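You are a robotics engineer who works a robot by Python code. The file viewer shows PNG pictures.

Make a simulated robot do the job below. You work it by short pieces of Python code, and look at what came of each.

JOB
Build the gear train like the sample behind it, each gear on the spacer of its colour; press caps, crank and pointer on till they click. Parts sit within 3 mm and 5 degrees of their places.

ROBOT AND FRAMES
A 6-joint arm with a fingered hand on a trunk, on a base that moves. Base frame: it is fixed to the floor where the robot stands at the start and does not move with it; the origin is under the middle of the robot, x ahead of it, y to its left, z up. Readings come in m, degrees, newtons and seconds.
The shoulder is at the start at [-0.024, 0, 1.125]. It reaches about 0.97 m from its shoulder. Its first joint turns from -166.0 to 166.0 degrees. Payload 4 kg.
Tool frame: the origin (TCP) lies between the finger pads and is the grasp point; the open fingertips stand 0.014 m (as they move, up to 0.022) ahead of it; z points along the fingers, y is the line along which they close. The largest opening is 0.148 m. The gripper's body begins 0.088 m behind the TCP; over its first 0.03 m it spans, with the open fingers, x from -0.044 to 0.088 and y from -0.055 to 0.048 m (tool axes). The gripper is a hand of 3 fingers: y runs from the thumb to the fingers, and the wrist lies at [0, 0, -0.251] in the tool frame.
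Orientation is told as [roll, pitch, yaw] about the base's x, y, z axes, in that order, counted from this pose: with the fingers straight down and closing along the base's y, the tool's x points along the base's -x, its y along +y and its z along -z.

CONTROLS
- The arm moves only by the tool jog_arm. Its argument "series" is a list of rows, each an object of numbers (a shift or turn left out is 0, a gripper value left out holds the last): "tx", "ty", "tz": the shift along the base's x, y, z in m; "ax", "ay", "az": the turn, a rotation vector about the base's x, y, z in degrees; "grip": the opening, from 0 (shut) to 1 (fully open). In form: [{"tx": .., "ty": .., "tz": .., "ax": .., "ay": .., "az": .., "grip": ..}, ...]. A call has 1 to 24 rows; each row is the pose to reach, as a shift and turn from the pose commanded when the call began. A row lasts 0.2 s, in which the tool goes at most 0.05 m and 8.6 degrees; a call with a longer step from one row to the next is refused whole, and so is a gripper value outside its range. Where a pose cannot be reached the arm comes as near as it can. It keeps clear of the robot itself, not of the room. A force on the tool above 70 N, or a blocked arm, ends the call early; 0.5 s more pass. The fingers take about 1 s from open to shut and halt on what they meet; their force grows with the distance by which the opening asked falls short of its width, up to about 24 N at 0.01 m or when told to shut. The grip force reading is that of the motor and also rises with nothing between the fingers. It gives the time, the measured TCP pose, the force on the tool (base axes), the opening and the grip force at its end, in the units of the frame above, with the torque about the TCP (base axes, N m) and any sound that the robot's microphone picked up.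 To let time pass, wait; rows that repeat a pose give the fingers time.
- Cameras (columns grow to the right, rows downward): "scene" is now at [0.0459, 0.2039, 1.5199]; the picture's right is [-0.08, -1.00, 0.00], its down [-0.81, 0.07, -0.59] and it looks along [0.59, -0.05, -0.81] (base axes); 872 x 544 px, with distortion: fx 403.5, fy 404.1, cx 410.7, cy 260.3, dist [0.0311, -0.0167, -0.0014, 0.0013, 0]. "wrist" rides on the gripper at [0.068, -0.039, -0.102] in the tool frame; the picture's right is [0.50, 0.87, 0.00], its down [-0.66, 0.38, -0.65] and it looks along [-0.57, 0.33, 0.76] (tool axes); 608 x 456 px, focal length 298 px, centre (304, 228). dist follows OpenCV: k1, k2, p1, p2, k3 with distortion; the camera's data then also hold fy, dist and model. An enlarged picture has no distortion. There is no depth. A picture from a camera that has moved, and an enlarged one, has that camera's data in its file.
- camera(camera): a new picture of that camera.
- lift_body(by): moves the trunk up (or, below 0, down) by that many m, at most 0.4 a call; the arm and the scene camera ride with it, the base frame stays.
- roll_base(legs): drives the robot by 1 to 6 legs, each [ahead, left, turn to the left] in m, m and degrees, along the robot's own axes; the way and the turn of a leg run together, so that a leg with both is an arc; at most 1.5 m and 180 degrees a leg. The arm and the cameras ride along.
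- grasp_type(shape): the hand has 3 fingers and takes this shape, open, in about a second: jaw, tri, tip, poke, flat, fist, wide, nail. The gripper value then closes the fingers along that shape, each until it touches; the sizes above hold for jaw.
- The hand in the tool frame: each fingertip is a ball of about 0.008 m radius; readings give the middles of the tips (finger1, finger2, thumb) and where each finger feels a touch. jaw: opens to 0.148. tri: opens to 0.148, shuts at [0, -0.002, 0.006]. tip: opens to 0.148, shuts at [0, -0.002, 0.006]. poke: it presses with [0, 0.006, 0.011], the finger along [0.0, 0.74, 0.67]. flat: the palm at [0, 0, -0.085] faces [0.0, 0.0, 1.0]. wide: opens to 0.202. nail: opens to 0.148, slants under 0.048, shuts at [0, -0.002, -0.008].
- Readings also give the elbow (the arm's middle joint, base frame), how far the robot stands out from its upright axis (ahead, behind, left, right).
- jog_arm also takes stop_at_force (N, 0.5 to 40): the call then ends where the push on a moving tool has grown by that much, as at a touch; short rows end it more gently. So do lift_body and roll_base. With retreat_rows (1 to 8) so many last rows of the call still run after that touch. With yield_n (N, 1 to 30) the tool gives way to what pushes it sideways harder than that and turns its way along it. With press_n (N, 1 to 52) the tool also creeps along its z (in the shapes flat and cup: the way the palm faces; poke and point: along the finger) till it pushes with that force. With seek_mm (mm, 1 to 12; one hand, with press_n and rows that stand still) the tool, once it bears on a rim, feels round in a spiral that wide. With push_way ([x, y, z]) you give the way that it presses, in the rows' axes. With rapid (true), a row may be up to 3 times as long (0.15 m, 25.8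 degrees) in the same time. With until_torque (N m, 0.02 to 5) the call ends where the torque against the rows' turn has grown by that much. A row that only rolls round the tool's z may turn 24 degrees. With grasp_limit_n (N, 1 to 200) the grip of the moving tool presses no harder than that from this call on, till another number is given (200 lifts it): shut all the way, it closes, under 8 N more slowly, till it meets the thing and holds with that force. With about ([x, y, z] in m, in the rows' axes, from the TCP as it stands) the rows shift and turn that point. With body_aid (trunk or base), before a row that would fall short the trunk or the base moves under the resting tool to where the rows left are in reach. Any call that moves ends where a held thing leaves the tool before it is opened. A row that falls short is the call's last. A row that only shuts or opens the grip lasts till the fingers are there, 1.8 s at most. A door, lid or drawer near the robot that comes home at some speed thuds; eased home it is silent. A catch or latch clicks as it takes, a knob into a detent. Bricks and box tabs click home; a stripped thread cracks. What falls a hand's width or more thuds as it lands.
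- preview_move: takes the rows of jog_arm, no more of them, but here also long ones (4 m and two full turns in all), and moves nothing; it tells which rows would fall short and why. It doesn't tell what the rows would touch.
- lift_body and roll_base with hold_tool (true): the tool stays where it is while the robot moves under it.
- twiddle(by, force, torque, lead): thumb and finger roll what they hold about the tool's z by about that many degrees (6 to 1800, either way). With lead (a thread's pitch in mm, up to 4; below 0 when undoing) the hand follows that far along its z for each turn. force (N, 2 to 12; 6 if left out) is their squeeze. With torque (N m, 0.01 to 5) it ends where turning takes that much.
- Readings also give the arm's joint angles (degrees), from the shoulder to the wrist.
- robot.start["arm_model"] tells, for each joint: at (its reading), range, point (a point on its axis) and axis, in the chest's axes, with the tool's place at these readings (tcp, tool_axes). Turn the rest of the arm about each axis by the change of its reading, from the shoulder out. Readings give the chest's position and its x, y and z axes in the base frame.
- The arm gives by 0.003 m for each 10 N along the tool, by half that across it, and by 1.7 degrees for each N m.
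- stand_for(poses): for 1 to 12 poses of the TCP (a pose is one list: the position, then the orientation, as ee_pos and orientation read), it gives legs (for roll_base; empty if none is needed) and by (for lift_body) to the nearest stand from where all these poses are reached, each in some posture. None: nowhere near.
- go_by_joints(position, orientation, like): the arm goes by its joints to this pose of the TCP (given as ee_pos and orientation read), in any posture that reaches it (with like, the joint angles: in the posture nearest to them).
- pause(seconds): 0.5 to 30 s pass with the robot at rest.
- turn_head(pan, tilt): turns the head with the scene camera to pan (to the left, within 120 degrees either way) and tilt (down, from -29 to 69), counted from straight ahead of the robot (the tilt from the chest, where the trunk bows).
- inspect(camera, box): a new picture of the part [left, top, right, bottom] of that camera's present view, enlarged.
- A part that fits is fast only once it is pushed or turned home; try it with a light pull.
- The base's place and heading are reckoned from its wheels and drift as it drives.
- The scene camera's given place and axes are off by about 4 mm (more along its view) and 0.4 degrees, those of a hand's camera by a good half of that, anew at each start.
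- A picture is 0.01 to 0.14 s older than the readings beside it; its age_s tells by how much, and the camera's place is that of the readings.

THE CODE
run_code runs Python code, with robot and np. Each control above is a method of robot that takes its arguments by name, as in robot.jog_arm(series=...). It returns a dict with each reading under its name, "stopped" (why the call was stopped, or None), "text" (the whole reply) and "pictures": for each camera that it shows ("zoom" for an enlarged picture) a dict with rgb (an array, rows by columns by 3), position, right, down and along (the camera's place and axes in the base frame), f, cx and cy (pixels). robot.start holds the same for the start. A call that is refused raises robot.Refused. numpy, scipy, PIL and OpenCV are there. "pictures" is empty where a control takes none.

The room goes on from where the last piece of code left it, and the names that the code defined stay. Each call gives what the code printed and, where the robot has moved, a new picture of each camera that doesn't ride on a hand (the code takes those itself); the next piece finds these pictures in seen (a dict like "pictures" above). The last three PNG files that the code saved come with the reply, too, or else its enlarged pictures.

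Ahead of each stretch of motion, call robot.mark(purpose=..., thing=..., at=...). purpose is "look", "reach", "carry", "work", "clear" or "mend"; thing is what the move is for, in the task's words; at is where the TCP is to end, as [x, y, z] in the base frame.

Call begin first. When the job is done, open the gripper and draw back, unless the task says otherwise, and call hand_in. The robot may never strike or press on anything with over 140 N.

Request:
begin()

```text
The code runs in /workdir/runs/start0.
clock: 0.0
ee_pos: [0.3199, -0.1261, 1.1237]
orientation: [0.0, 0.0, -0.1]
contact_force: [1.3, -0.3, 0.1]
torque: [0.01, -0.01, 0.04]
width: 0.1482
gripper_force: 0.0
shape: jaw
fingertips: [[0.0717, 0.0407, 0.0056], [-0.0703, 0.0408, 0.0058], [-0.0001, -0.0828, 0.0055]]
joint angles: [22.1, -6.2, 0.0, 116.5, 3.2, 62.7, -113.4]
elbow: [0.0223, 0.0007, 1.4984]
trunk travel left (down, up): [-0.275, 0.042]
robot x, y, heading: [-0.0019, 0.0016, 0.0]
stands out: [0.404, 0.278, 0.34, 0.26]
chest position: [-0.0547, -0.0003, 1.1287]
chest axes: [[0.9912, 0.0, -0.1322], [0.0, 1.0, 0.0], [0.1322, 0.0, 0.9912]]
head pan, tilt: [-4.7, 54.0]
at 0 s; pictures: scene
```

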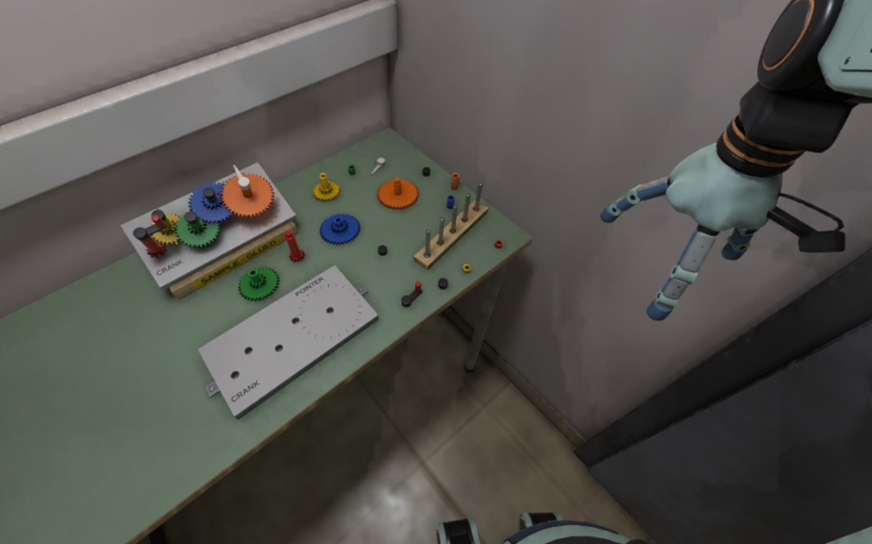

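```python
print(robot.start.keys())
print({k:v for k,v in robot.start.items() if k not in('pictures','text')})
p=robot.start['pictures']['scene']
print({k:v for k,v in p.items() if k!='rgb'})
r=robot.inspect(camera='scene',box=[110,150,310,300])
print(r['text'])
print({k:v for k,v in r['pictures']['zoom'].items() if k!='rgb'}, r['pictures']['zoom']['rgb'].shape)
r=robot.inspect(camera='scene',box=[300,135,540,320])
r=robot.inspect(camera='scene',box=[190,250,400,425])
```

```text
dict_keys(['stopped', 'text', 'clock', 'ee_pos', 'orientation', 'contact_force', 'torque', 'width', 'gripper_force', 'shape', 'fingertips', 'joint angles', 'elbow', 'trunk travel left (down, up)', 'robot x, y, heading', 'stands out', 'chest position', 'chest axes', 'head pan, tilt', 'pictures', 'arm_model'])
{'stopped': None, 'clock': 0.0, 'ee_pos': [0.3199, -0.1261, 1.1237], 'orientation': [0.0, 0.0, -0.1], 'contact_force': [1.3, -0.3, 0.1], 'torque': [0.01, -0.01, 0.04], 'width': 0.1482, 'gripper_force': 0.0, 'shape': 'jaw', 'fingertips': [[0.0717, 0.0407, 0.0056], [-0.0703, 0.0408, 0.0058], [-0.0001, -0.0828, 0.0055]], 'joint angles': [22.1, -6.2, 0.0, 116.5, 3.2, 62.7, -113.4], 'elbow': [0.0223, 0.0007, 1.4984], 'trunk travel left (down, up)': [-0.275, 0.042], 'robot x, y, heading': [-0.0019, 0.0016, 0.0], 'stands out': [0.404, 0.278, 0.34, 0.26], 'chest position': [-0.0547, -0.0003, 1.1287], 'chest axes': [[0.9912, 0.0, -0.1322], [0.0, 1.0, 0.0], [0.1322, 0.0, 0.9912]], 'head pan, tilt': [-4.7, 54.0], 'arm_model': {'at': [22.12, -6.18, 0.0, 116.47, 3.21, 62.68, -113.42], 'range': [[-164.0, 164.0], [-84.0, 118.0], [0.0, 0.0], [2.0, 147.0], [-164.0, 164.0], [-115.0, 115.0], [-172.0, 172.0]], 'point': [[0.03, 0.0, -0.1675], [0.03, 0.0, 0.0], [0.0188, 0.0046, 0.1117], [0.0277, 0.0009, 0.3763],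 [0.136, -0.0431, 0.3736], [0.3402, -0.1261, 0.2921], [0.3495, -0.1261, 0.2227]], 'axis': [[0.0, 0.0, -1.0], [0.3766, 0.9264, 0.0], [0.0, 0.0, 0.0], [0.3766, 0.9264, 0.0], [0.8689, -0.3532, -0.3469], [0.394, 0.9176, 0.0525], [0.1324, -0.0001, -0.9912]], 'slides': [False, False, False, False, False, False, False], 'tcp': [0.3734, -0.1261, 0.0436], 'tool_axes': [[-0.9912, 0.0, -0.1324], [0.0, 1.0, -0.0001], [0.1324, -0.0001, -0.9912]]}}
{'position': array([0.0459, 0.2039, 1.5199]), 'right': array([-0.0822, -0.9966,  0.    ]), 'down': array([-0.8062,  0.0665, -0.5878]), 'along': array([ 0.5859, -0.0483, -0.809 ]), 'f': 403.5, 'cx': 410.7, 'cy': 260.3, 'fy': 404.1, 'dist': array([ 0.0311, -0.0167, -0.0014,  0.0013,  0.    ]), 'model': 'radial', 'age_s': 0.11}
3.65 times; it has an f, cx and cy of its own
{'position': array([0.0459, 0.2039, 1.5199]), 'right': array([-0.0822, -0.9966,  0.    ]), 'down': array([-0.8062,  0.0665, -0.5878]), 'along': array([ 0.5859, -0.0483, -0.809 ]), 'f': 1473.2, 'cx': 1163.2, 'cy': 400.2, 'age_s': 0.11} (545, 872, 3)
at 0 s; pictures: 002_zoom.png, 003_zoom.png, 004_zoom.png
```

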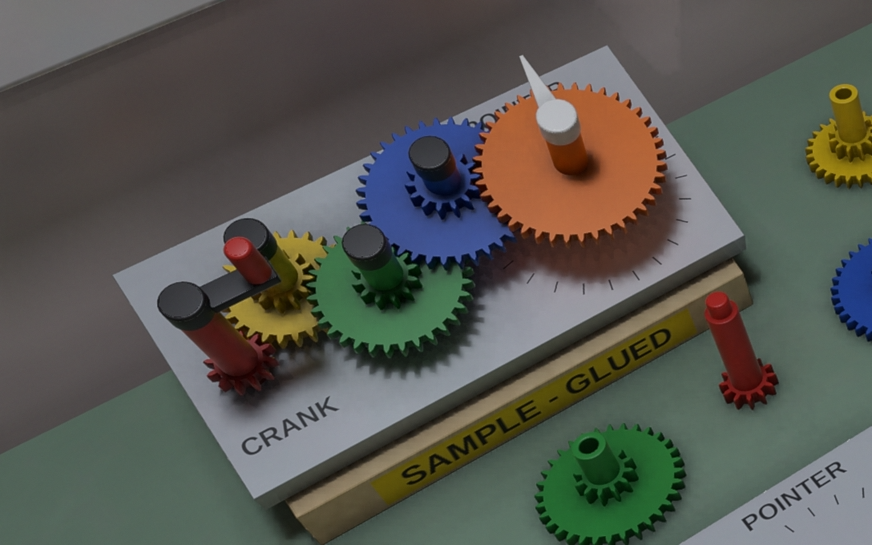

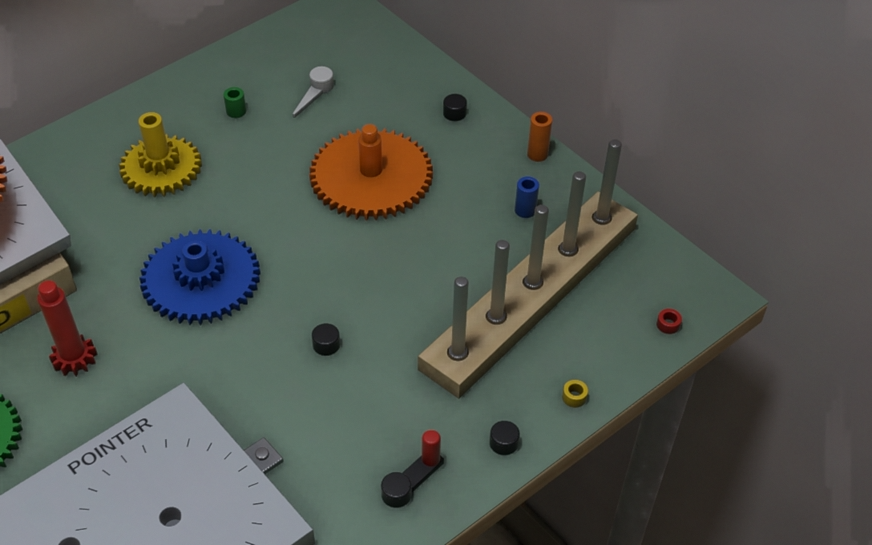

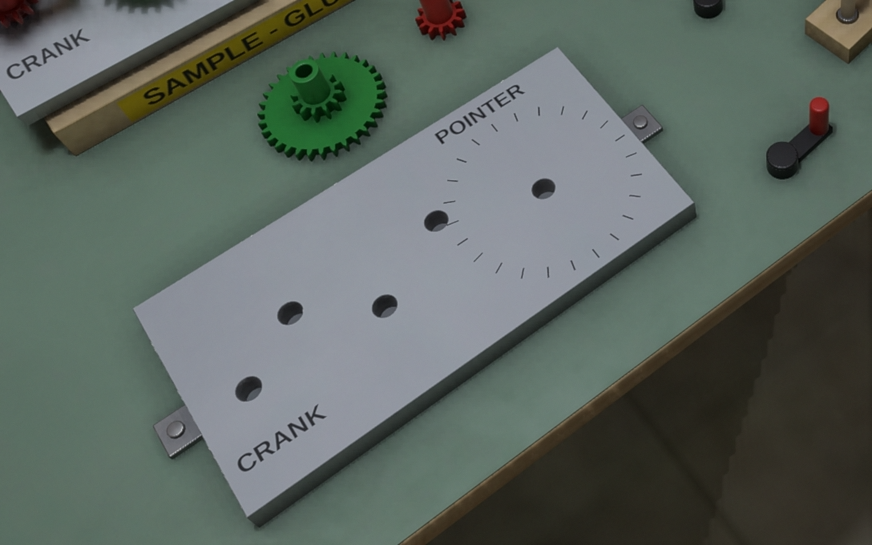

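```python
r=robot.inspect(camera='scene',box=[125,190,225,270])
r=robot.inspect(camera='scene',box=[180,155,290,240])
r=robot.inspect(camera='scene',box=[400,160,520,280])
```

```text
at 0 s; pictures: 005_zoom.png, 006_zoom.png, 007_zoom.png
```

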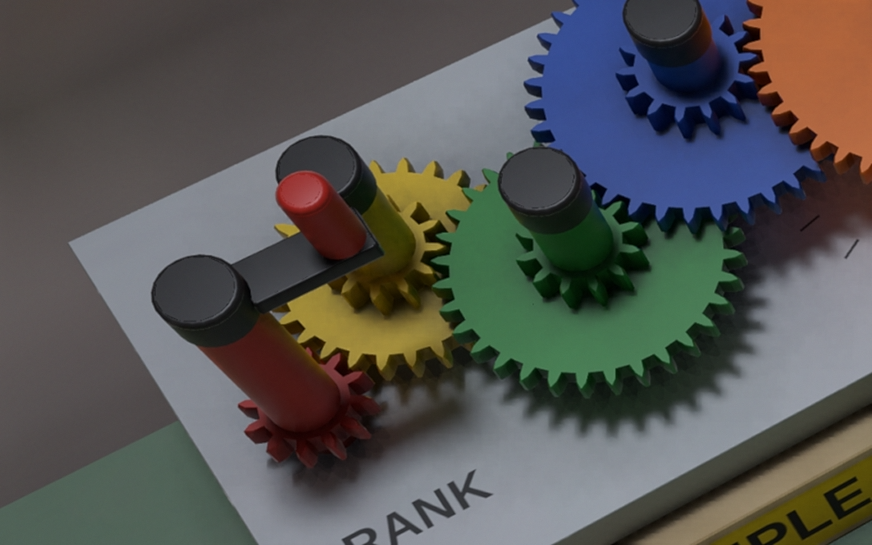

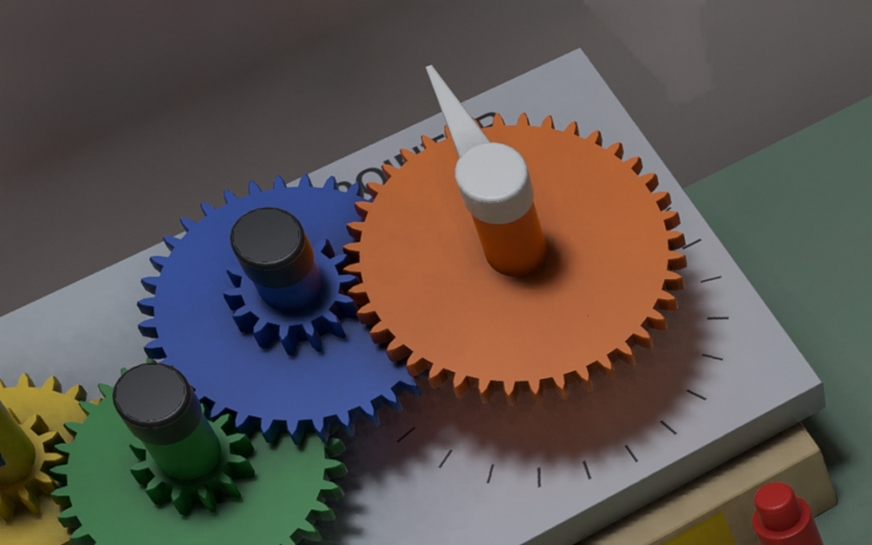

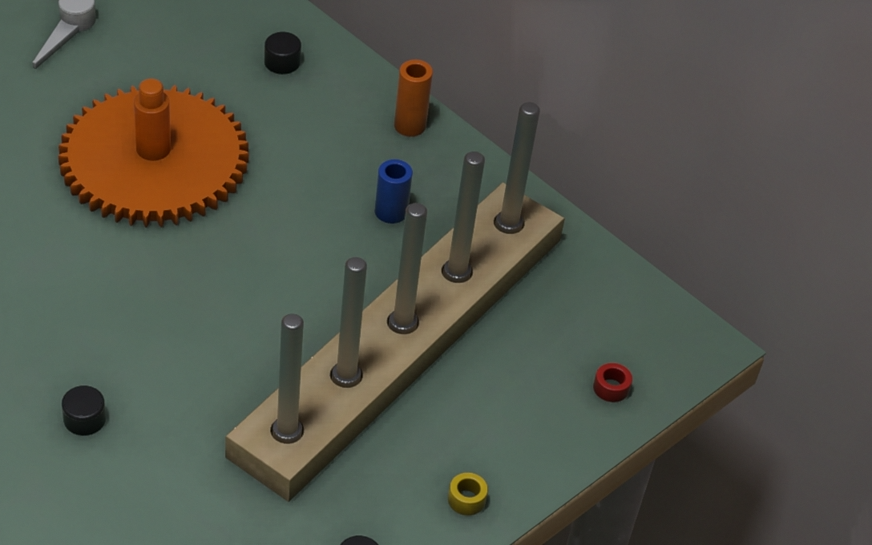

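```python
from PIL import Image
import cv2
r=robot.camera(camera='wrist')
w0=r['pictures']['wrist']
print({k:v for k,v in w0.items() if k!='rgb'})
Image.fromarray(w0['rgb']).save('w0.png')
s0=robot.start['pictures']['scene']
```

```text
{'position': array([ 0.2543, -0.1654,  1.2243]), 'right': array([-0.5005,  0.8657,  0.0009]), 'down': array([0.655 , 0.378 , 0.6542]), 'along': array([ 0.5661,  0.328 , -0.7563]), 'f': 298.1, 'cx': 304.0, 'cy': 228.0, 'age_s': 0.105}
at 0 s; pictures: w0.png
```

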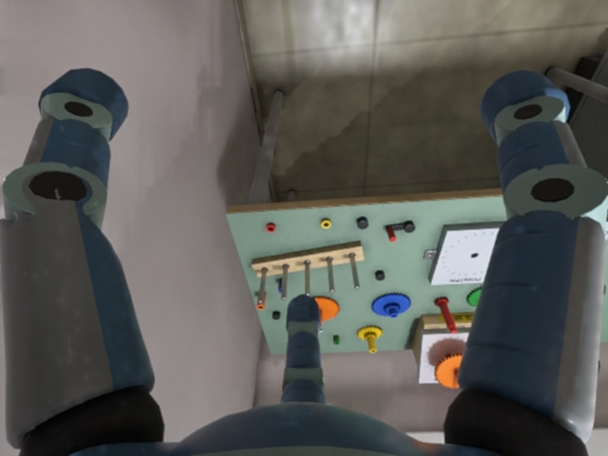

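```python
Z={}
def zoom(cam,box,name):
    r=robot.inspect(camera=cam,box=box); Z[name]=r['pictures']['zoom']
    Image.fromarray(Z[name]['rgb']).save(name+'.png'); 
    return Z[name]
a=zoom('wrist',[220,190,380,310],'wA')
a=zoom('wrist',[350,200,510,320],'wB')
a=zoom('wrist',[300,270,480,400],'wC')
print({k:v for k,v in a.items() if k!='rgb'},a['rgb'].shape)
```

```text
{'position': array([ 0.2543, -0.1654,  1.2243]), 'right': array([-0.5005,  0.8657,  0.0009]), 'down': array([0.655 , 0.378 , 0.6542]), 'along': array([ 0.5661,  0.328 , -0.7563]), 'f': 1006.9, 'cx': 13.5, 'cy': -133.4, 'age_s': 0.105} (456, 608, 3)
at 0 s; pictures: wA.png, wB.png, wC.png
```

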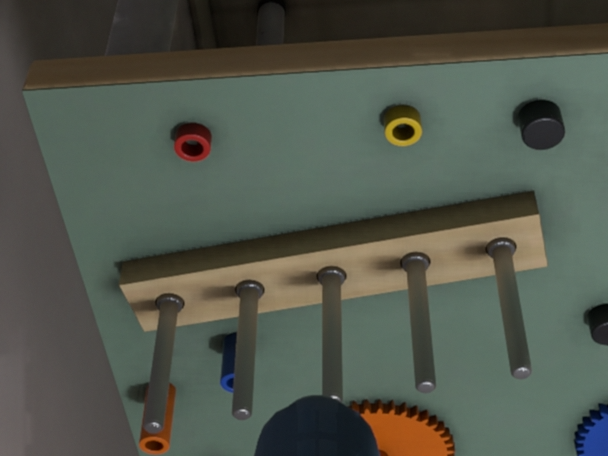

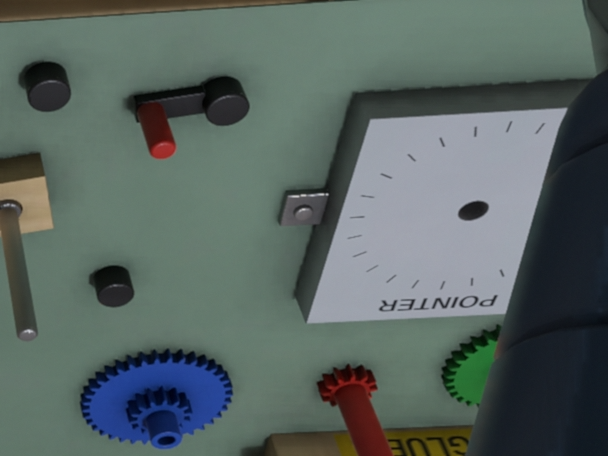

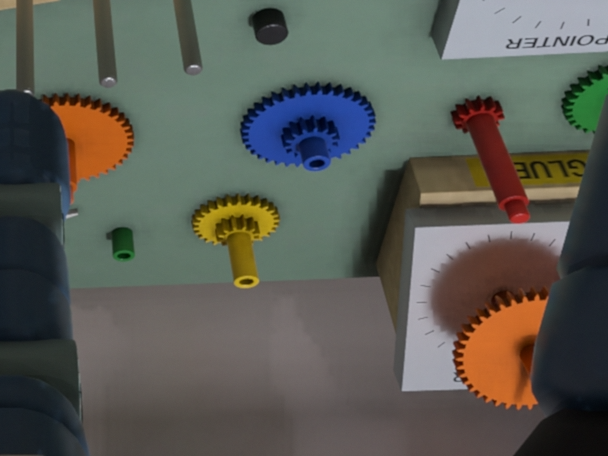

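```python
def ray(p,u,v):
    x=(u-p['cx'])/p['f']; y=(v-p['cy'])/p.get('fy',p['f'])
    if 'dist' in p:
        pt=cv2.undistortPoints(np.array([[[x,y]]],float),np.eye(3),np.array(p['dist']))[0,0]; x,y=pt
    d=np.array(p['along'])+x*np.array(p['right'])+y*np.array(p['down'])
    return np.array(p['position']),d/np.linalg.norm(d)
def onz(p,u,v,z):
    o,d=ray(p,u,v); return o+d*(z-o[2])/d[2]
def tri(*obs):
    A=np.zeros((3,3));b=np.zeros(3);R=[]
    for p,u,v in obs:
        o,d=ray(p,u,v);M=np.eye(3)-np.outer(d,d);A+=M;b+=M@o;R.append((o,M))
    X=np.linalg.solve(A,b)
    return X,[float(np.linalg.norm(M@(X-o))) for o,M in R]
def proj(p,X):
    X=np.atleast_2d(X)-np.array(p['position'])
    z=X@np.array(p['along']);x=X@np.array(p['right'])/z;y=X@np.array(p['down'])/z
    if 'dist' in p:
        k1,k2,p1,p2,k3=p['dist'];r2=x*x+y*y;k=1+k1*r2+k2*r2**2+k3*r2**3
        x,y=x*k+2*p1*x*y+p2*(r2+2*x*x),y*k+p1*(r2+2*y*y)+2*p2*x*y
    return np.stack([p['cx']+p['f']*x,p['cy']+p.get('fy',p['f'])*y],-1).squeeze()
np.set_printoptions(precision=4,suppress=True,linewidth=150)
a=zoom('scene',[390,225,535,315],'sA')
a=zoom('scene',[385,150,530,240],'sB')
a=zoom('scene',[275,150,420,240],'sC')
```

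```text
at 0 s; pictures: sA.png, sB.png, sC.png
```

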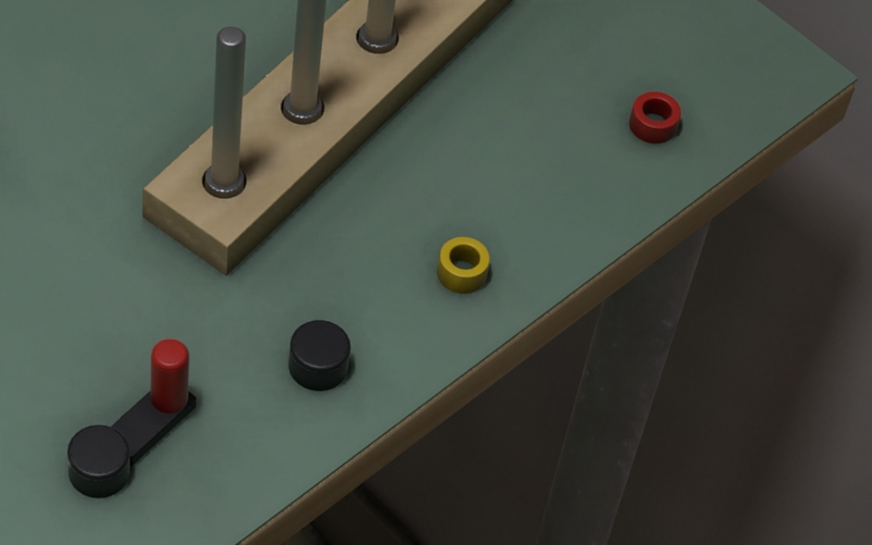

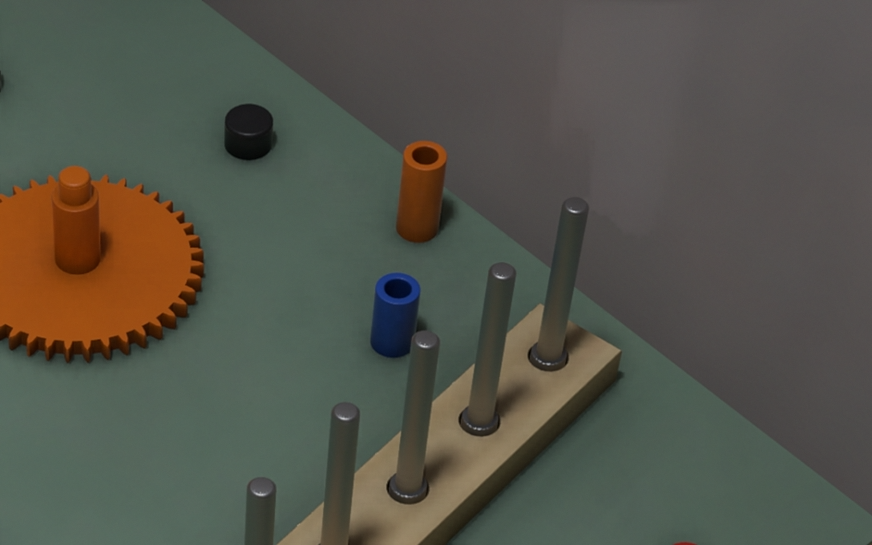

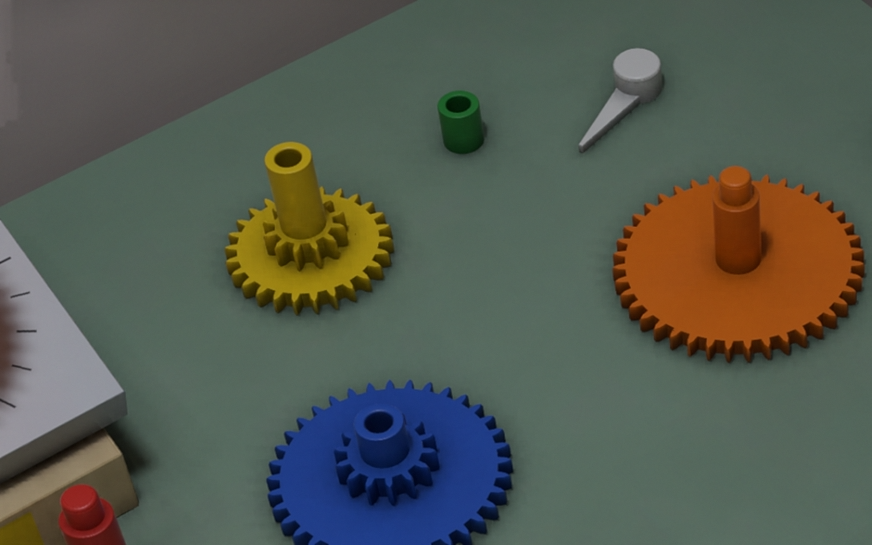

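```python
a=zoom('scene',[230,210,395,310],'sD')
a=zoom('scene',[255,260,400,350],'sE')
a=zoom('scene',[190,325,335,420],'sF')
```

```text
at 0 s; pictures: sD.png, sE.png, sF.png
```

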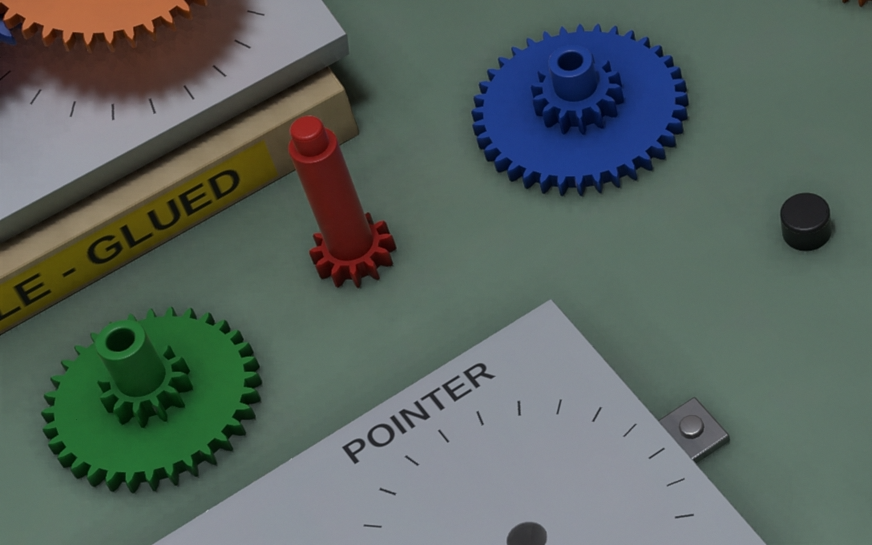

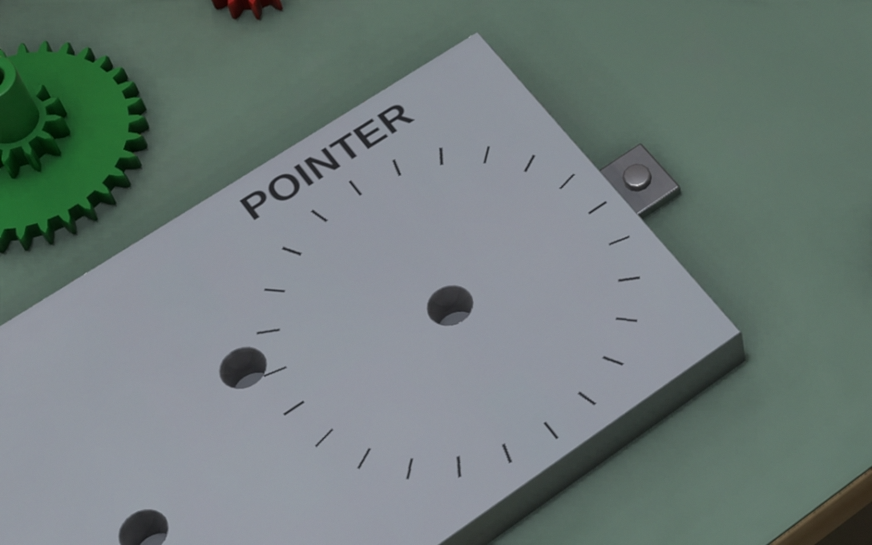

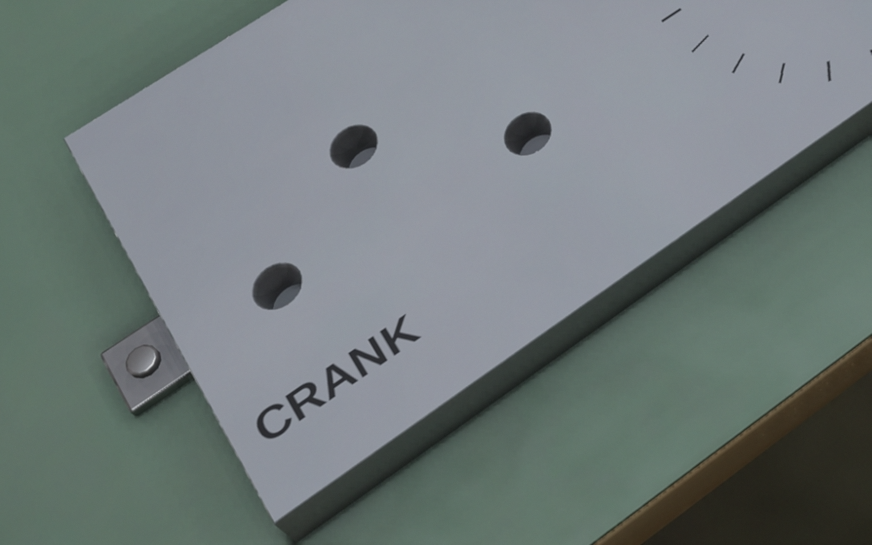

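```python
M={'sp_red':(('sA',656,108),('wA',192,148)),
'sp_yel':(('sA',464,256),('wA',403,131)),
'capA':(('sA',319,344),('wA',543,133)),
'knob':(('sA',170,352),('wB',162,149)),
'crank':(('sA',98,451),('wB',227,109)),
'sh1':(('sA',231,37),('wA',521,372)),
'sh2':(('sB',345,411),('wA',426,386)),
'sh4':(('sB',502,270),('wA',242,413)),
'sh5':(('sB',575,205),('wA',153,427)),
'tcorner':(('sA',857,78),('wA',24,91)),
'pc1':(('sE',477,33),('wB',306,323)),
'pc2':(('sE',741,331),('wB',370,119)),
'h5':(('sE',450,305),('wB',473,210)),
'g_yel':(('sC',289,157),('wC',246,282)),
'sp_grn':(('sC',459,104),('wC',123,255)),
'g_blu':(('sC',378,421),('wC',316,163)),
'g_red':(('sD',307,130),('wC',519,217)),
'capB':(('sD',805,212),('wB',116,294)),
'sp_org':(('sB',425,155),('wA',153,445)),
'rackc':(('sA',228,247),('wA',539,214)),
'screw':(('sE',637,176),('wB',303,213)),
}
for k,v in M.items():
    X,e=tri(*[(Z[n],u,w) for n,u,w in v]); print(k,X,np.round(e,4))
```

```text
sp_red [ 0.5925 -0.039   0.8127] [0.0019 0.0019]
sp_yel [0.5328 0.043  0.8122] [0.0022 0.0022]
capA [0.4988 0.0996 0.8147] [0.0025 0.0025]
knob [0.4868 0.1527 0.8349] [0.0024 0.0024]
crank [0.4632 0.1789 0.8141] [0.0028 0.0028]
sh1 [0.569  0.1251 0.8979] [0.0023 0.0023]
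sh2 [0.5996 0.0929 0.8984] [0.0019 0.0019]
sh4 [0.6609 0.0284 0.8989] [0.0015 0.0015]
sh5 [ 0.6915 -0.0038  0.8993] [0.0016 0.0016]
tcorner [ 0.606  -0.1204  0.8056] [0.0018 0.0018]
pc1 [0.5575 0.3249 0.8196] [0.0032 0.0032]
pc2 [0.4303 0.2364 0.8208] [0.003 0.003]
h5 [0.4483 0.3308 0.8199] [0.0031 0.0031]
g_yel [0.7982 0.3529 0.8543] [0.0027 0.0027]
sp_grn [0.8642 0.2895 0.8195] [0.0024 0.0024]
g_blu [0.6726 0.3178 0.8336] [0.0026 0.0026]
g_red [0.6012 0.4106 0.8822] [0.0033 0.0033]
capB [0.5969 0.2213 0.8142] [0.0024 0.0024]
sp_org [0.7856 0.0323 0.8414] [0.0018 0.0018]
rackc [0.5388 0.1269 0.8197] [0.0026 0.0026]
screw [0.5009 0.2705 0.8073] [0.0031 0.0031]
at 0 s; pictures: none, as the robot has not moved
```

```python
zt=0.804
P={}
P['h1']=onz(Z['sF'],277,286,0.820);P['h2']=onz(Z['sF'],354,146,0.820);P['h3']=onz(Z['sF'],528,133,0.820);P['h4']=onz(Z['sE'],243,367,0.820);P['h5']=onz(Z['sE'],450,305,0.820)
P['g_grn']=onz(Z['sD'],120,339,0.843);P['g_org']=onz(Z['sC'],735,179,0.850);P['ptr']=onz(Z['sC'],637,64,0.814);P['capC']=onz(Z['sB'],249,119,0.814);P['sp_blu']=onz(Z['sB'],397,288,0.830)
for k,v in P.items(): print(k,v)
for i in range(1,5): print(np.linalg.norm(P[f'h{i+1}']-P[f'h{i}']))
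e1=onz(Z['sA'],857,78,zt);e2=onz(s0,130,541,zt);e3=onz(s0,390,127,zt)
print(e1,e2,e3,np.degrees(np.arctan2(*(e3-e1)[[1,0]])),np.degrees(np.arctan2(*(e2-e1)[[1,0]])))
# wall foot on floor
for uv in [(470,335),(575,445),(640,540)]: print('floor',onz(s0,*uv,0))
for uv in [(236,5),(256,130)]: print('floor w',onz(w0,*uv,0))
poses=[[0.5925,-0.039,0.81,0,0,0],[0.7856,0.0323,0.83,0,0,0],[0.8642,0.2895,0.81,0,0,0],[*P['ptr'][:2],0.81,0,0,0],[*P['h1'][:2],0.83,0,0,0],[*P['h1'][:2],0.96,0,0,0],[0.69,0,1.0,0,0,0],[0.4632,0.1789,0.81,0,0,0],[0.8642,0.2895,0.92,0,0,0],[*P['ptr'][:2],0.92,0,0,0],[*P['h5'][:2],0.83,0,0,0]]
poses=[[float(x) for x in p] for p in poses]
r=robot.stand_for(poses=poses);print(r['text'])
```

```text
h1 [0.3284 0.493  0.82  ]
h2 [0.3732 0.4764 0.82  ]
h3 [0.3731 0.4213 0.82  ]
h4 [0.4274 0.3957 0.82  ]
h5 [0.4447 0.3303 0.82  ]
g_grn [0.5317 0.4842 0.843 ]
g_org [0.7716 0.1764 0.85  ]
ptr [0.8867 0.2131 0.814 ]
capC [0.8413 0.098  0.814 ]
sp_blu [0.7205 0.0525 0.83  ]
0.04776680562744722
0.055056902906879146
0.060045708191915896
0.06760336819636377
[ 0.6049 -0.1204  0.804 ] [0.0975 0.6077 0.804 ] [1.0395 0.1817 0.804 ] 34.81549916723975 124.87336007196417
floor [ 0.7499 -0.0979 -0.    ]
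floor [ 0.3104 -0.3894 -0.    ]
floor [ 0.0315 -0.4996  0.    ]
floor w [ 0.4413 -0.315   0.    ]
floor w [ 0.7979 -0.0843  0.    ]
legs: [[0.3, 0.0, 0.0], [0.0, 0.0, 60.0]]
by: -0.1
at 0 s; pictures: scene
```

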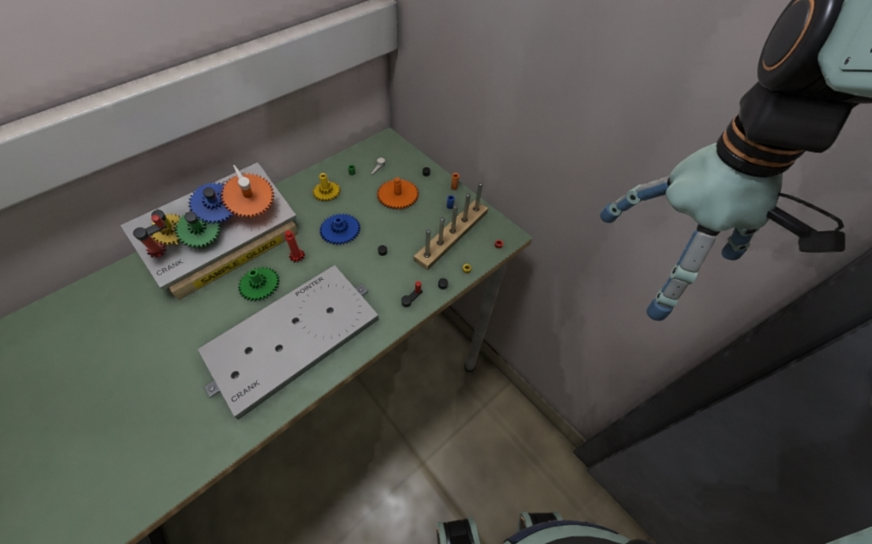

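```python
a=zoom('scene',[400,420,680,544],'sBase')
for z in (0.1,0.2,0.3,0.8,0.95):
    print(z,onz(s0,455,520,z),onz(s0,540,513,z),onz(s0,570,521,z),onz(s0,645,541,z),onz(s0,505,541,z))
th=np.radians(34.85);nn=np.array([np.cos(th),np.sin(th),0]);tt=np.array([-np.sin(th),np.cos(th),0])
for uv in [(470,370),(160,543)]: X=onz(s0,*uv,0);print('leg',X@nn,X@tt)
a=zoom('scene',[380,230,560,400],'sLeg')
```

```text
0.1 [0.1212 0.0674 0.1   ] [ 0.1189 -0.1865  0.1   ] [ 0.0927 -0.2686  0.1   ] [ 0.029  -0.4666  0.1   ] [ 0.0601 -0.068   0.1   ]
0.2 [0.1159 0.077  0.2   ] [ 0.1137 -0.159   0.2   ] [ 0.0894 -0.2353  0.2   ] [ 0.0302 -0.4193  0.2   ] [ 0.0591 -0.0488  0.2   ]
0.3 [0.1106 0.0866 0.3   ] [ 0.1086 -0.1315  0.3   ] [ 0.0861 -0.202   0.3   ] [ 0.0314 -0.3721  0.3   ] [ 0.0581 -0.0297  0.3   ]
0.8 [0.0841 0.1347 0.8   ] [0.0829 0.006  0.8   ] [ 0.0696 -0.0357  0.8   ] [ 0.0373 -0.136   0.8   ] [0.0531 0.0661 0.8   ]
0.95 [0.0761 0.1491 0.95  ] [0.0752 0.0472 0.95  ] [0.0647 0.0143 0.95  ] [ 0.0391 -0.0652  0.95  ] [0.0516 0.0948 0.95  ]
leg 0.4539253066471642 -0.4047780488370977
leg 0.6703052822802761 0.7126367003552356
at 0 s; pictures: sBase.png, sLeg.png
```

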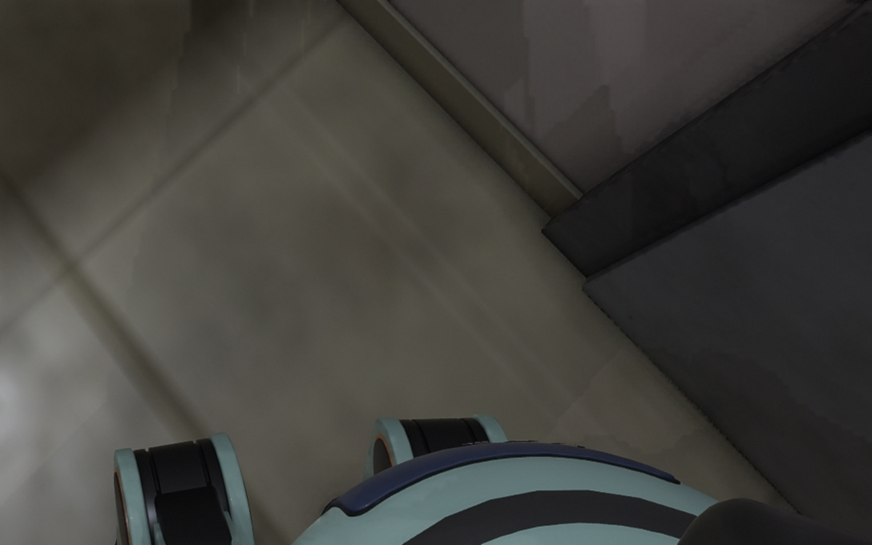

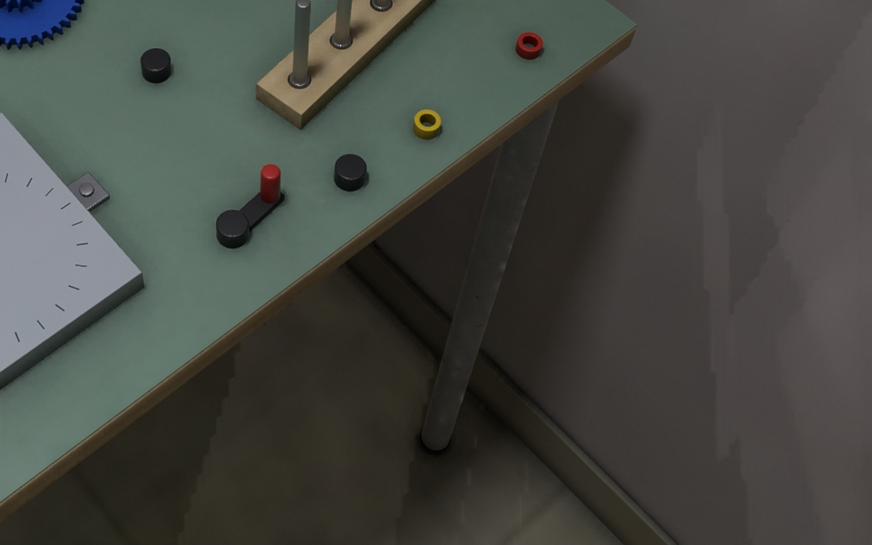

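```python
ee=np.array(robot.start['ee_pos'])
def prev(X,az=0):
    d=np.array(X)-ee
    r=robot.preview_move(series=[dict(tx=float(d[0]),ty=float(d[1]),tz=float(d[2]),az=az)])
    return r['text']
for x in (0.22,0.24,0.26,0.28,0.66,0.68,0.70,0.72,0.74,0.78):
    for z in (0.81,0.92):
        print(x,z,prev([x,0,z],-30).replace('\n',' | ')[:300])
```

```text
0.22 0.81 would fall short: row 1 (row 1: joint 3 at its end (1 is at the shoulder); short by 0.1 m and 9.0 degrees; the last pose is in reach with the trunk moved by -0.2 m; with body_aid the robot looks for a place from which the rows are in reach) | fingertips at the last pose, as now bent (base frame): [[
0.22 0.92 would fall short: row 1 (row 1: joint 3 at its end (1 is at the shoulder); short by 0.049 m and 6.0 degrees; the last pose is in reach with the trunk moved by -0.1 m; with body_aid the robot looks for a place from which the rows are in reach) | fingertips at the last pose, as now bent (base frame): 
0.24 0.81 would fall short: row 1 (row 1: joint 3 at its end (1 is at the shoulder); short by 0.037 m and 3.0 degrees; the last pose is in reach with the trunk moved by -0.1 m; with body_aid the robot looks for a place from which the rows are in reach) | fingertips at the last pose, as now bent (base frame): 
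0.24 0.92 would fall short: row 1 (row 1: joint 3 at its end (1 is at the shoulder); short by 0.018 m and 2.0 degrees; the last pose is in reach with the trunk moved by -0.05 m; with body_aid the robot looks for a place from which the rows are in reach) | fingertips at the last pose, as now bent (base frame):
0.26 0.81 every row is in reach | fingertips at the last pose, as now bent (base frame): [[0.221, 0.071, 0.804], [0.344, 0.0, 0.804], [0.221, -0.071, 0.804]]
0.26 0.92 every row is in reach | fingertips at the last pose, as now bent (base frame): [[0.221, 0.071, 0.914], [0.344, 0.0, 0.914], [0.221, -0.071, 0.914]]
0.28 0.81 every row is in reach | fingertips at the last pose, as now bent (base frame): [[0.241, 0.071, 0.804], [0.364, 0.0, 0.804], [0.241, -0.071, 0.804]]
0.28 0.92 every row is in reach | fingertips at the last pose, as now bent (base frame): [[0.241, 0.071, 0.914], [0.364, 0.0, 0.914], [0.241, -0.071, 0.914]]
0.66 0.81 every row is in reach | fingertips at the last pose, as now bent (base frame): [[0.621, 0.071, 0.804], [0.744, 0.0, 0.804], [0.621, -0.071, 0.804]]
0.66 0.92 every row is in reach | fingertips at the last pose, as now bent (base frame): [[0.621, 0.071, 0.914], [0.744, 0.0, 0.914], [0.621, -0.071, 0.914]]
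0.68 0.81 every row is in reach | fingertips at the last pose, as now bent (base frame): [[0.641, 0.071, 0.804], [0.764, 0.0, 0.804], [0.641, -0.071, 0.804]]
0.68 0.92 every row is in reach | fingertips at the last pose, as now bent (base frame): [[0.641, 0.071, 0.914], [0.764, 0.0, 0.914], [0.641, -0.071, 0.914]]
0.7 0.81 would fall short: row 1 (row 1: the arm is stretched; short by 0.006 m and 0.0 degrees; no clear posture reaches the last pose from here; it does with the base 0.1 m ahead and 0.0 to the left; it does with the tool turned by [4.0, -14.0, 0.0] degrees about the base axes; with body_aid the robot look
0.7 0.92 would fall short: row 1 (row 1: the arm is stretched; short by 0.004 m and 0.0 degrees; no clear posture reaches the last pose from here; it does with the base 0.1 m ahead and 0.0 to the left; it does with the tool turned by [4.0, -14.0, 0.0] degrees about the base axes; with body_aid the robot look
0.72 0.81 would fall short: row 1 (row 1: the arm is stretched; short by 0.031 m and 2.0 degrees; no clear posture reaches the last pose from here; it does with the base 0.1 m ahead and 0.0 to the left; it does with the tool turned by [8.0, -29.0, 0.0] degrees about the base axes; with body_aid the robot look
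0.72 0.92 would fall short: row 1 (row 1: the arm is stretched; short by 0.028 m and 2.0 degrees; no clear posture reaches the last pose from here; it does with the base 0.1 m ahead and 0.0 to the left; it does with the tool turned by [8.0, -29.0, 0.0] degrees about the base axes; with body_aid the robot look
0.74 0.81 would fall short: row 1 (row 1: the arm is stretched; short by 0.055 m and 3.0 degrees; no clear posture reaches the last pose from here; it does with the base 0.1 m ahead and 0.0 to the left; it does with the tool turned by [8.0, -29.0, 0.0] degrees about the base axes; with body_aid the robot look
0.74 0.92 would fall short: row 1 (row 1: the arm is stretched; short by 0.051 m and 3.0 degrees; no clear posture reaches the last pose from here; it does with the base 0.1 m ahead and 0.0 to the left; it does with the tool turned by [8.0, -29.0, 0.0] degrees about the base axes; with body_aid the robot look
0.78 0.81 would fall short: row 1 (row 1: the arm is stretched; short by 0.102 m and 5.0 degrees; no clear posture reaches the last pose from here; it does with the base 0.2 m ahead and 0.0 to the left; with body_aid the robot looks for a place from which the rows are in reach) | fingertips at the last pose, 
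0.78 0.92 would fall short: row 1 (row 1: the arm is stretched; short by 0.098 m and 5.0 degrees; no clear posture reaches the last pose from here; it does with the base 0.2 m ahead and 0.0 to the left; with body_aid the robot looks for a place from which the rows are in reach) | fingertips at the last pose,
at 0 s; pictures: scene
```

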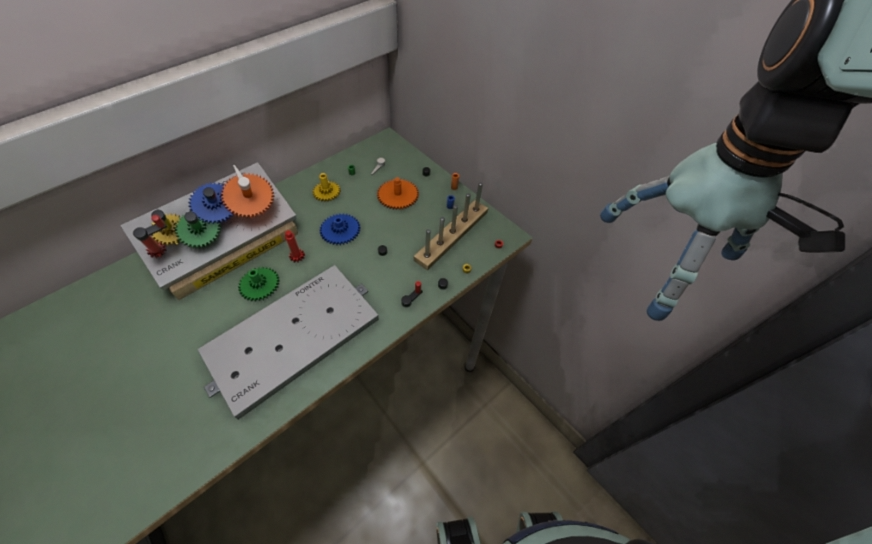

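```python
robot.mark(purpose='reach',thing='shafts in the rack',at=[0.585,0.106,1.124])
r=robot.roll_base(legs=[[0.25,-0.052,34.85]])
print(r['text'])
```

```text
clock: 2.4
ee_pos: [0.5786, 0.1075, 1.1223]
orientation: [0.0, -0.1, 35.5]
contact_force: [-0.2, 0.0, -0.4]
torque: [0.01, 0.03, -0.03]
width: 0.1482
gripper_force: 0.0
shape: jaw
fingertips: [[0.0717, 0.0407, 0.0056], [-0.0703, 0.0408, 0.0058], [-0.0001, -0.0828, 0.0055]]
joint angles: [22.1, -6.2, 0.0, 116.5, 3.2, 62.7, -113.4]
elbow: [0.258, 0.0391, 1.4961]
trunk travel left (down, up): [-0.275, 0.042]
robot x, y, heading: [0.2439, 0.0258, 35.5]
stands out: [0.405, 0.278, 0.34, 0.26]
chest position: [0.1992, -0.0074, 1.1296]
chest axes: [[0.8081, 0.574, -0.1326], [-0.5791, 0.8153, 0.0001], [0.1081, 0.0767, 0.9912]]
head pan, tilt: [-4.7, 54.0]
at 2 s; pictures: scene
```

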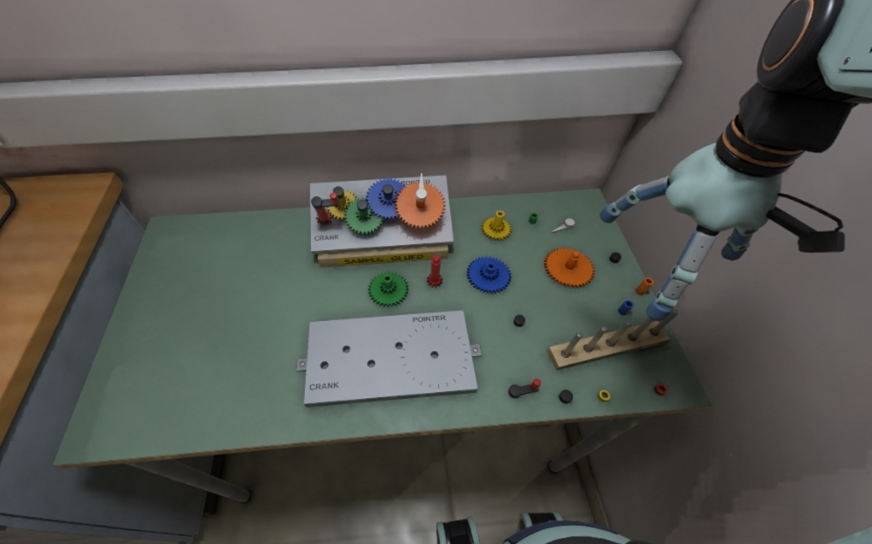

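```python
state=r
s1=seen['scene']
w1=robot.camera(camera='wrist')['pictures']['wrist'];Image.fromarray(w1['rgb']).save('w1.png')
a=zoom('scene',[295,305,440,400],'tA')
a=zoom('scene',[385,300,530,410],'tB')
```

```text
at 2 s; pictures: w1.png, tA.png, tB.png
```

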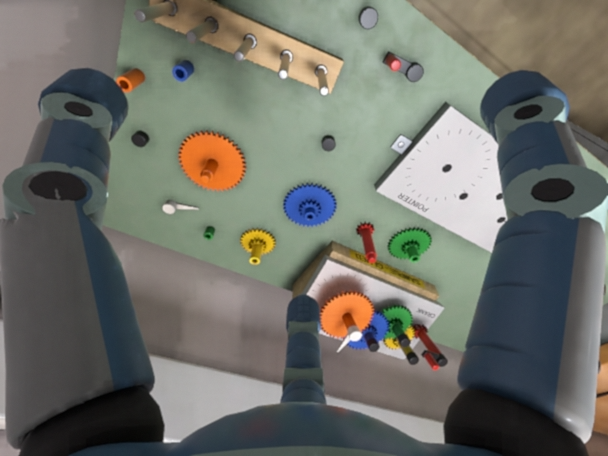

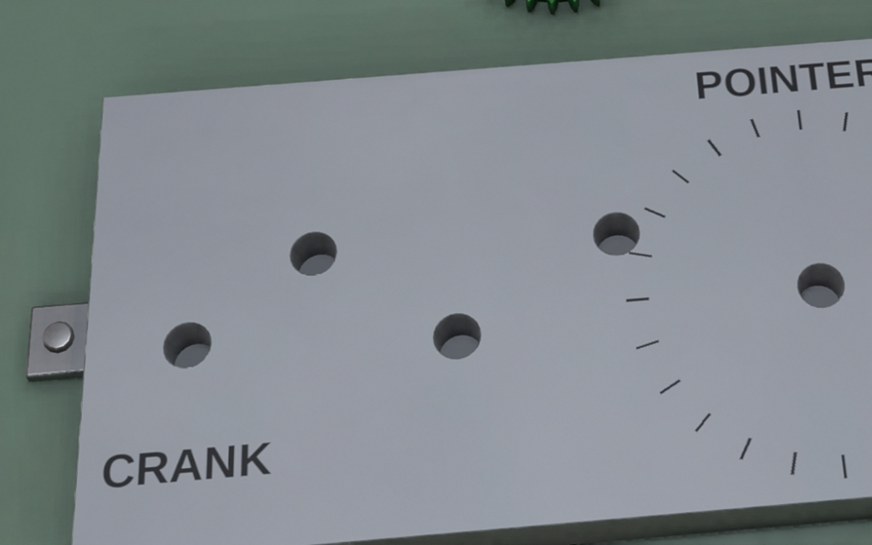

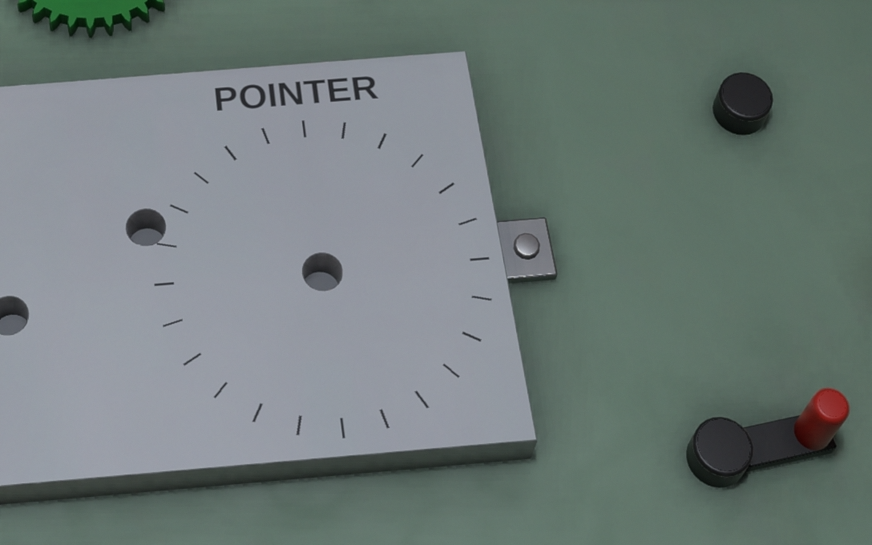

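```python
a=zoom('scene',[535,310,690,410],'tC')
a=zoom('scene',[530,205,690,325],'tD')
a=zoom('scene',[360,200,530,310],'tE')
```

```text
at 2 s; pictures: tC.png, tD.png, tE.png
```

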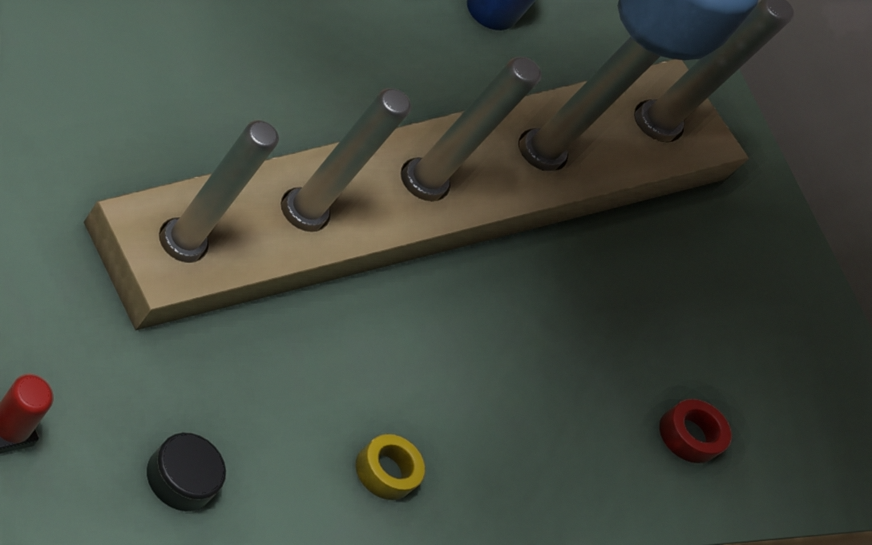

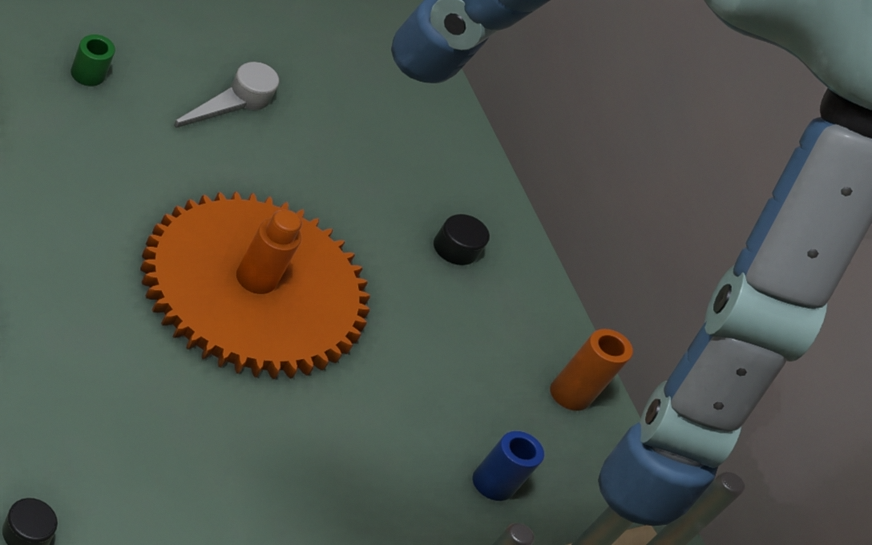

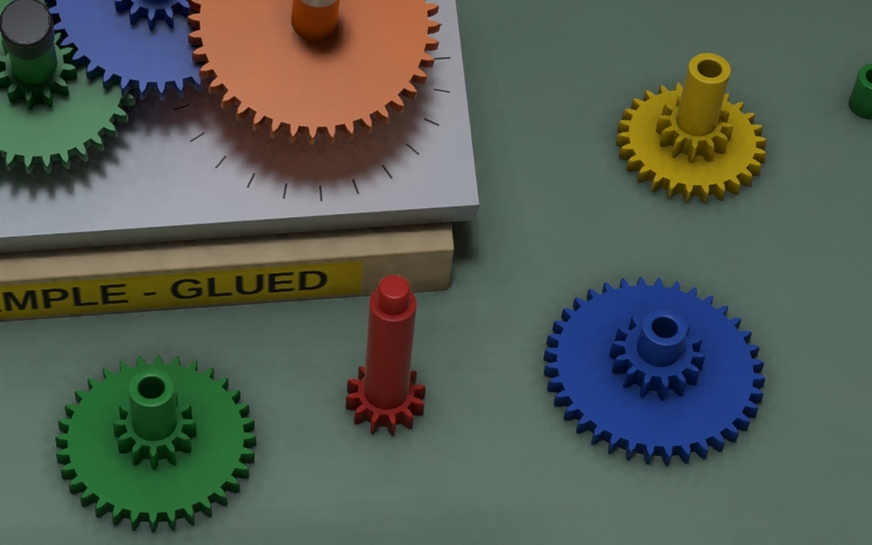

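```python
a=zoom('wrist',[110,0,290,135],'xA')
a=zoom('wrist',[270,0,450,135],'xB')
a=zoom('wrist',[355,95,515,215],'xC')
```

```text
at 2 s; pictures: xA.png, xB.png, xC.png
```

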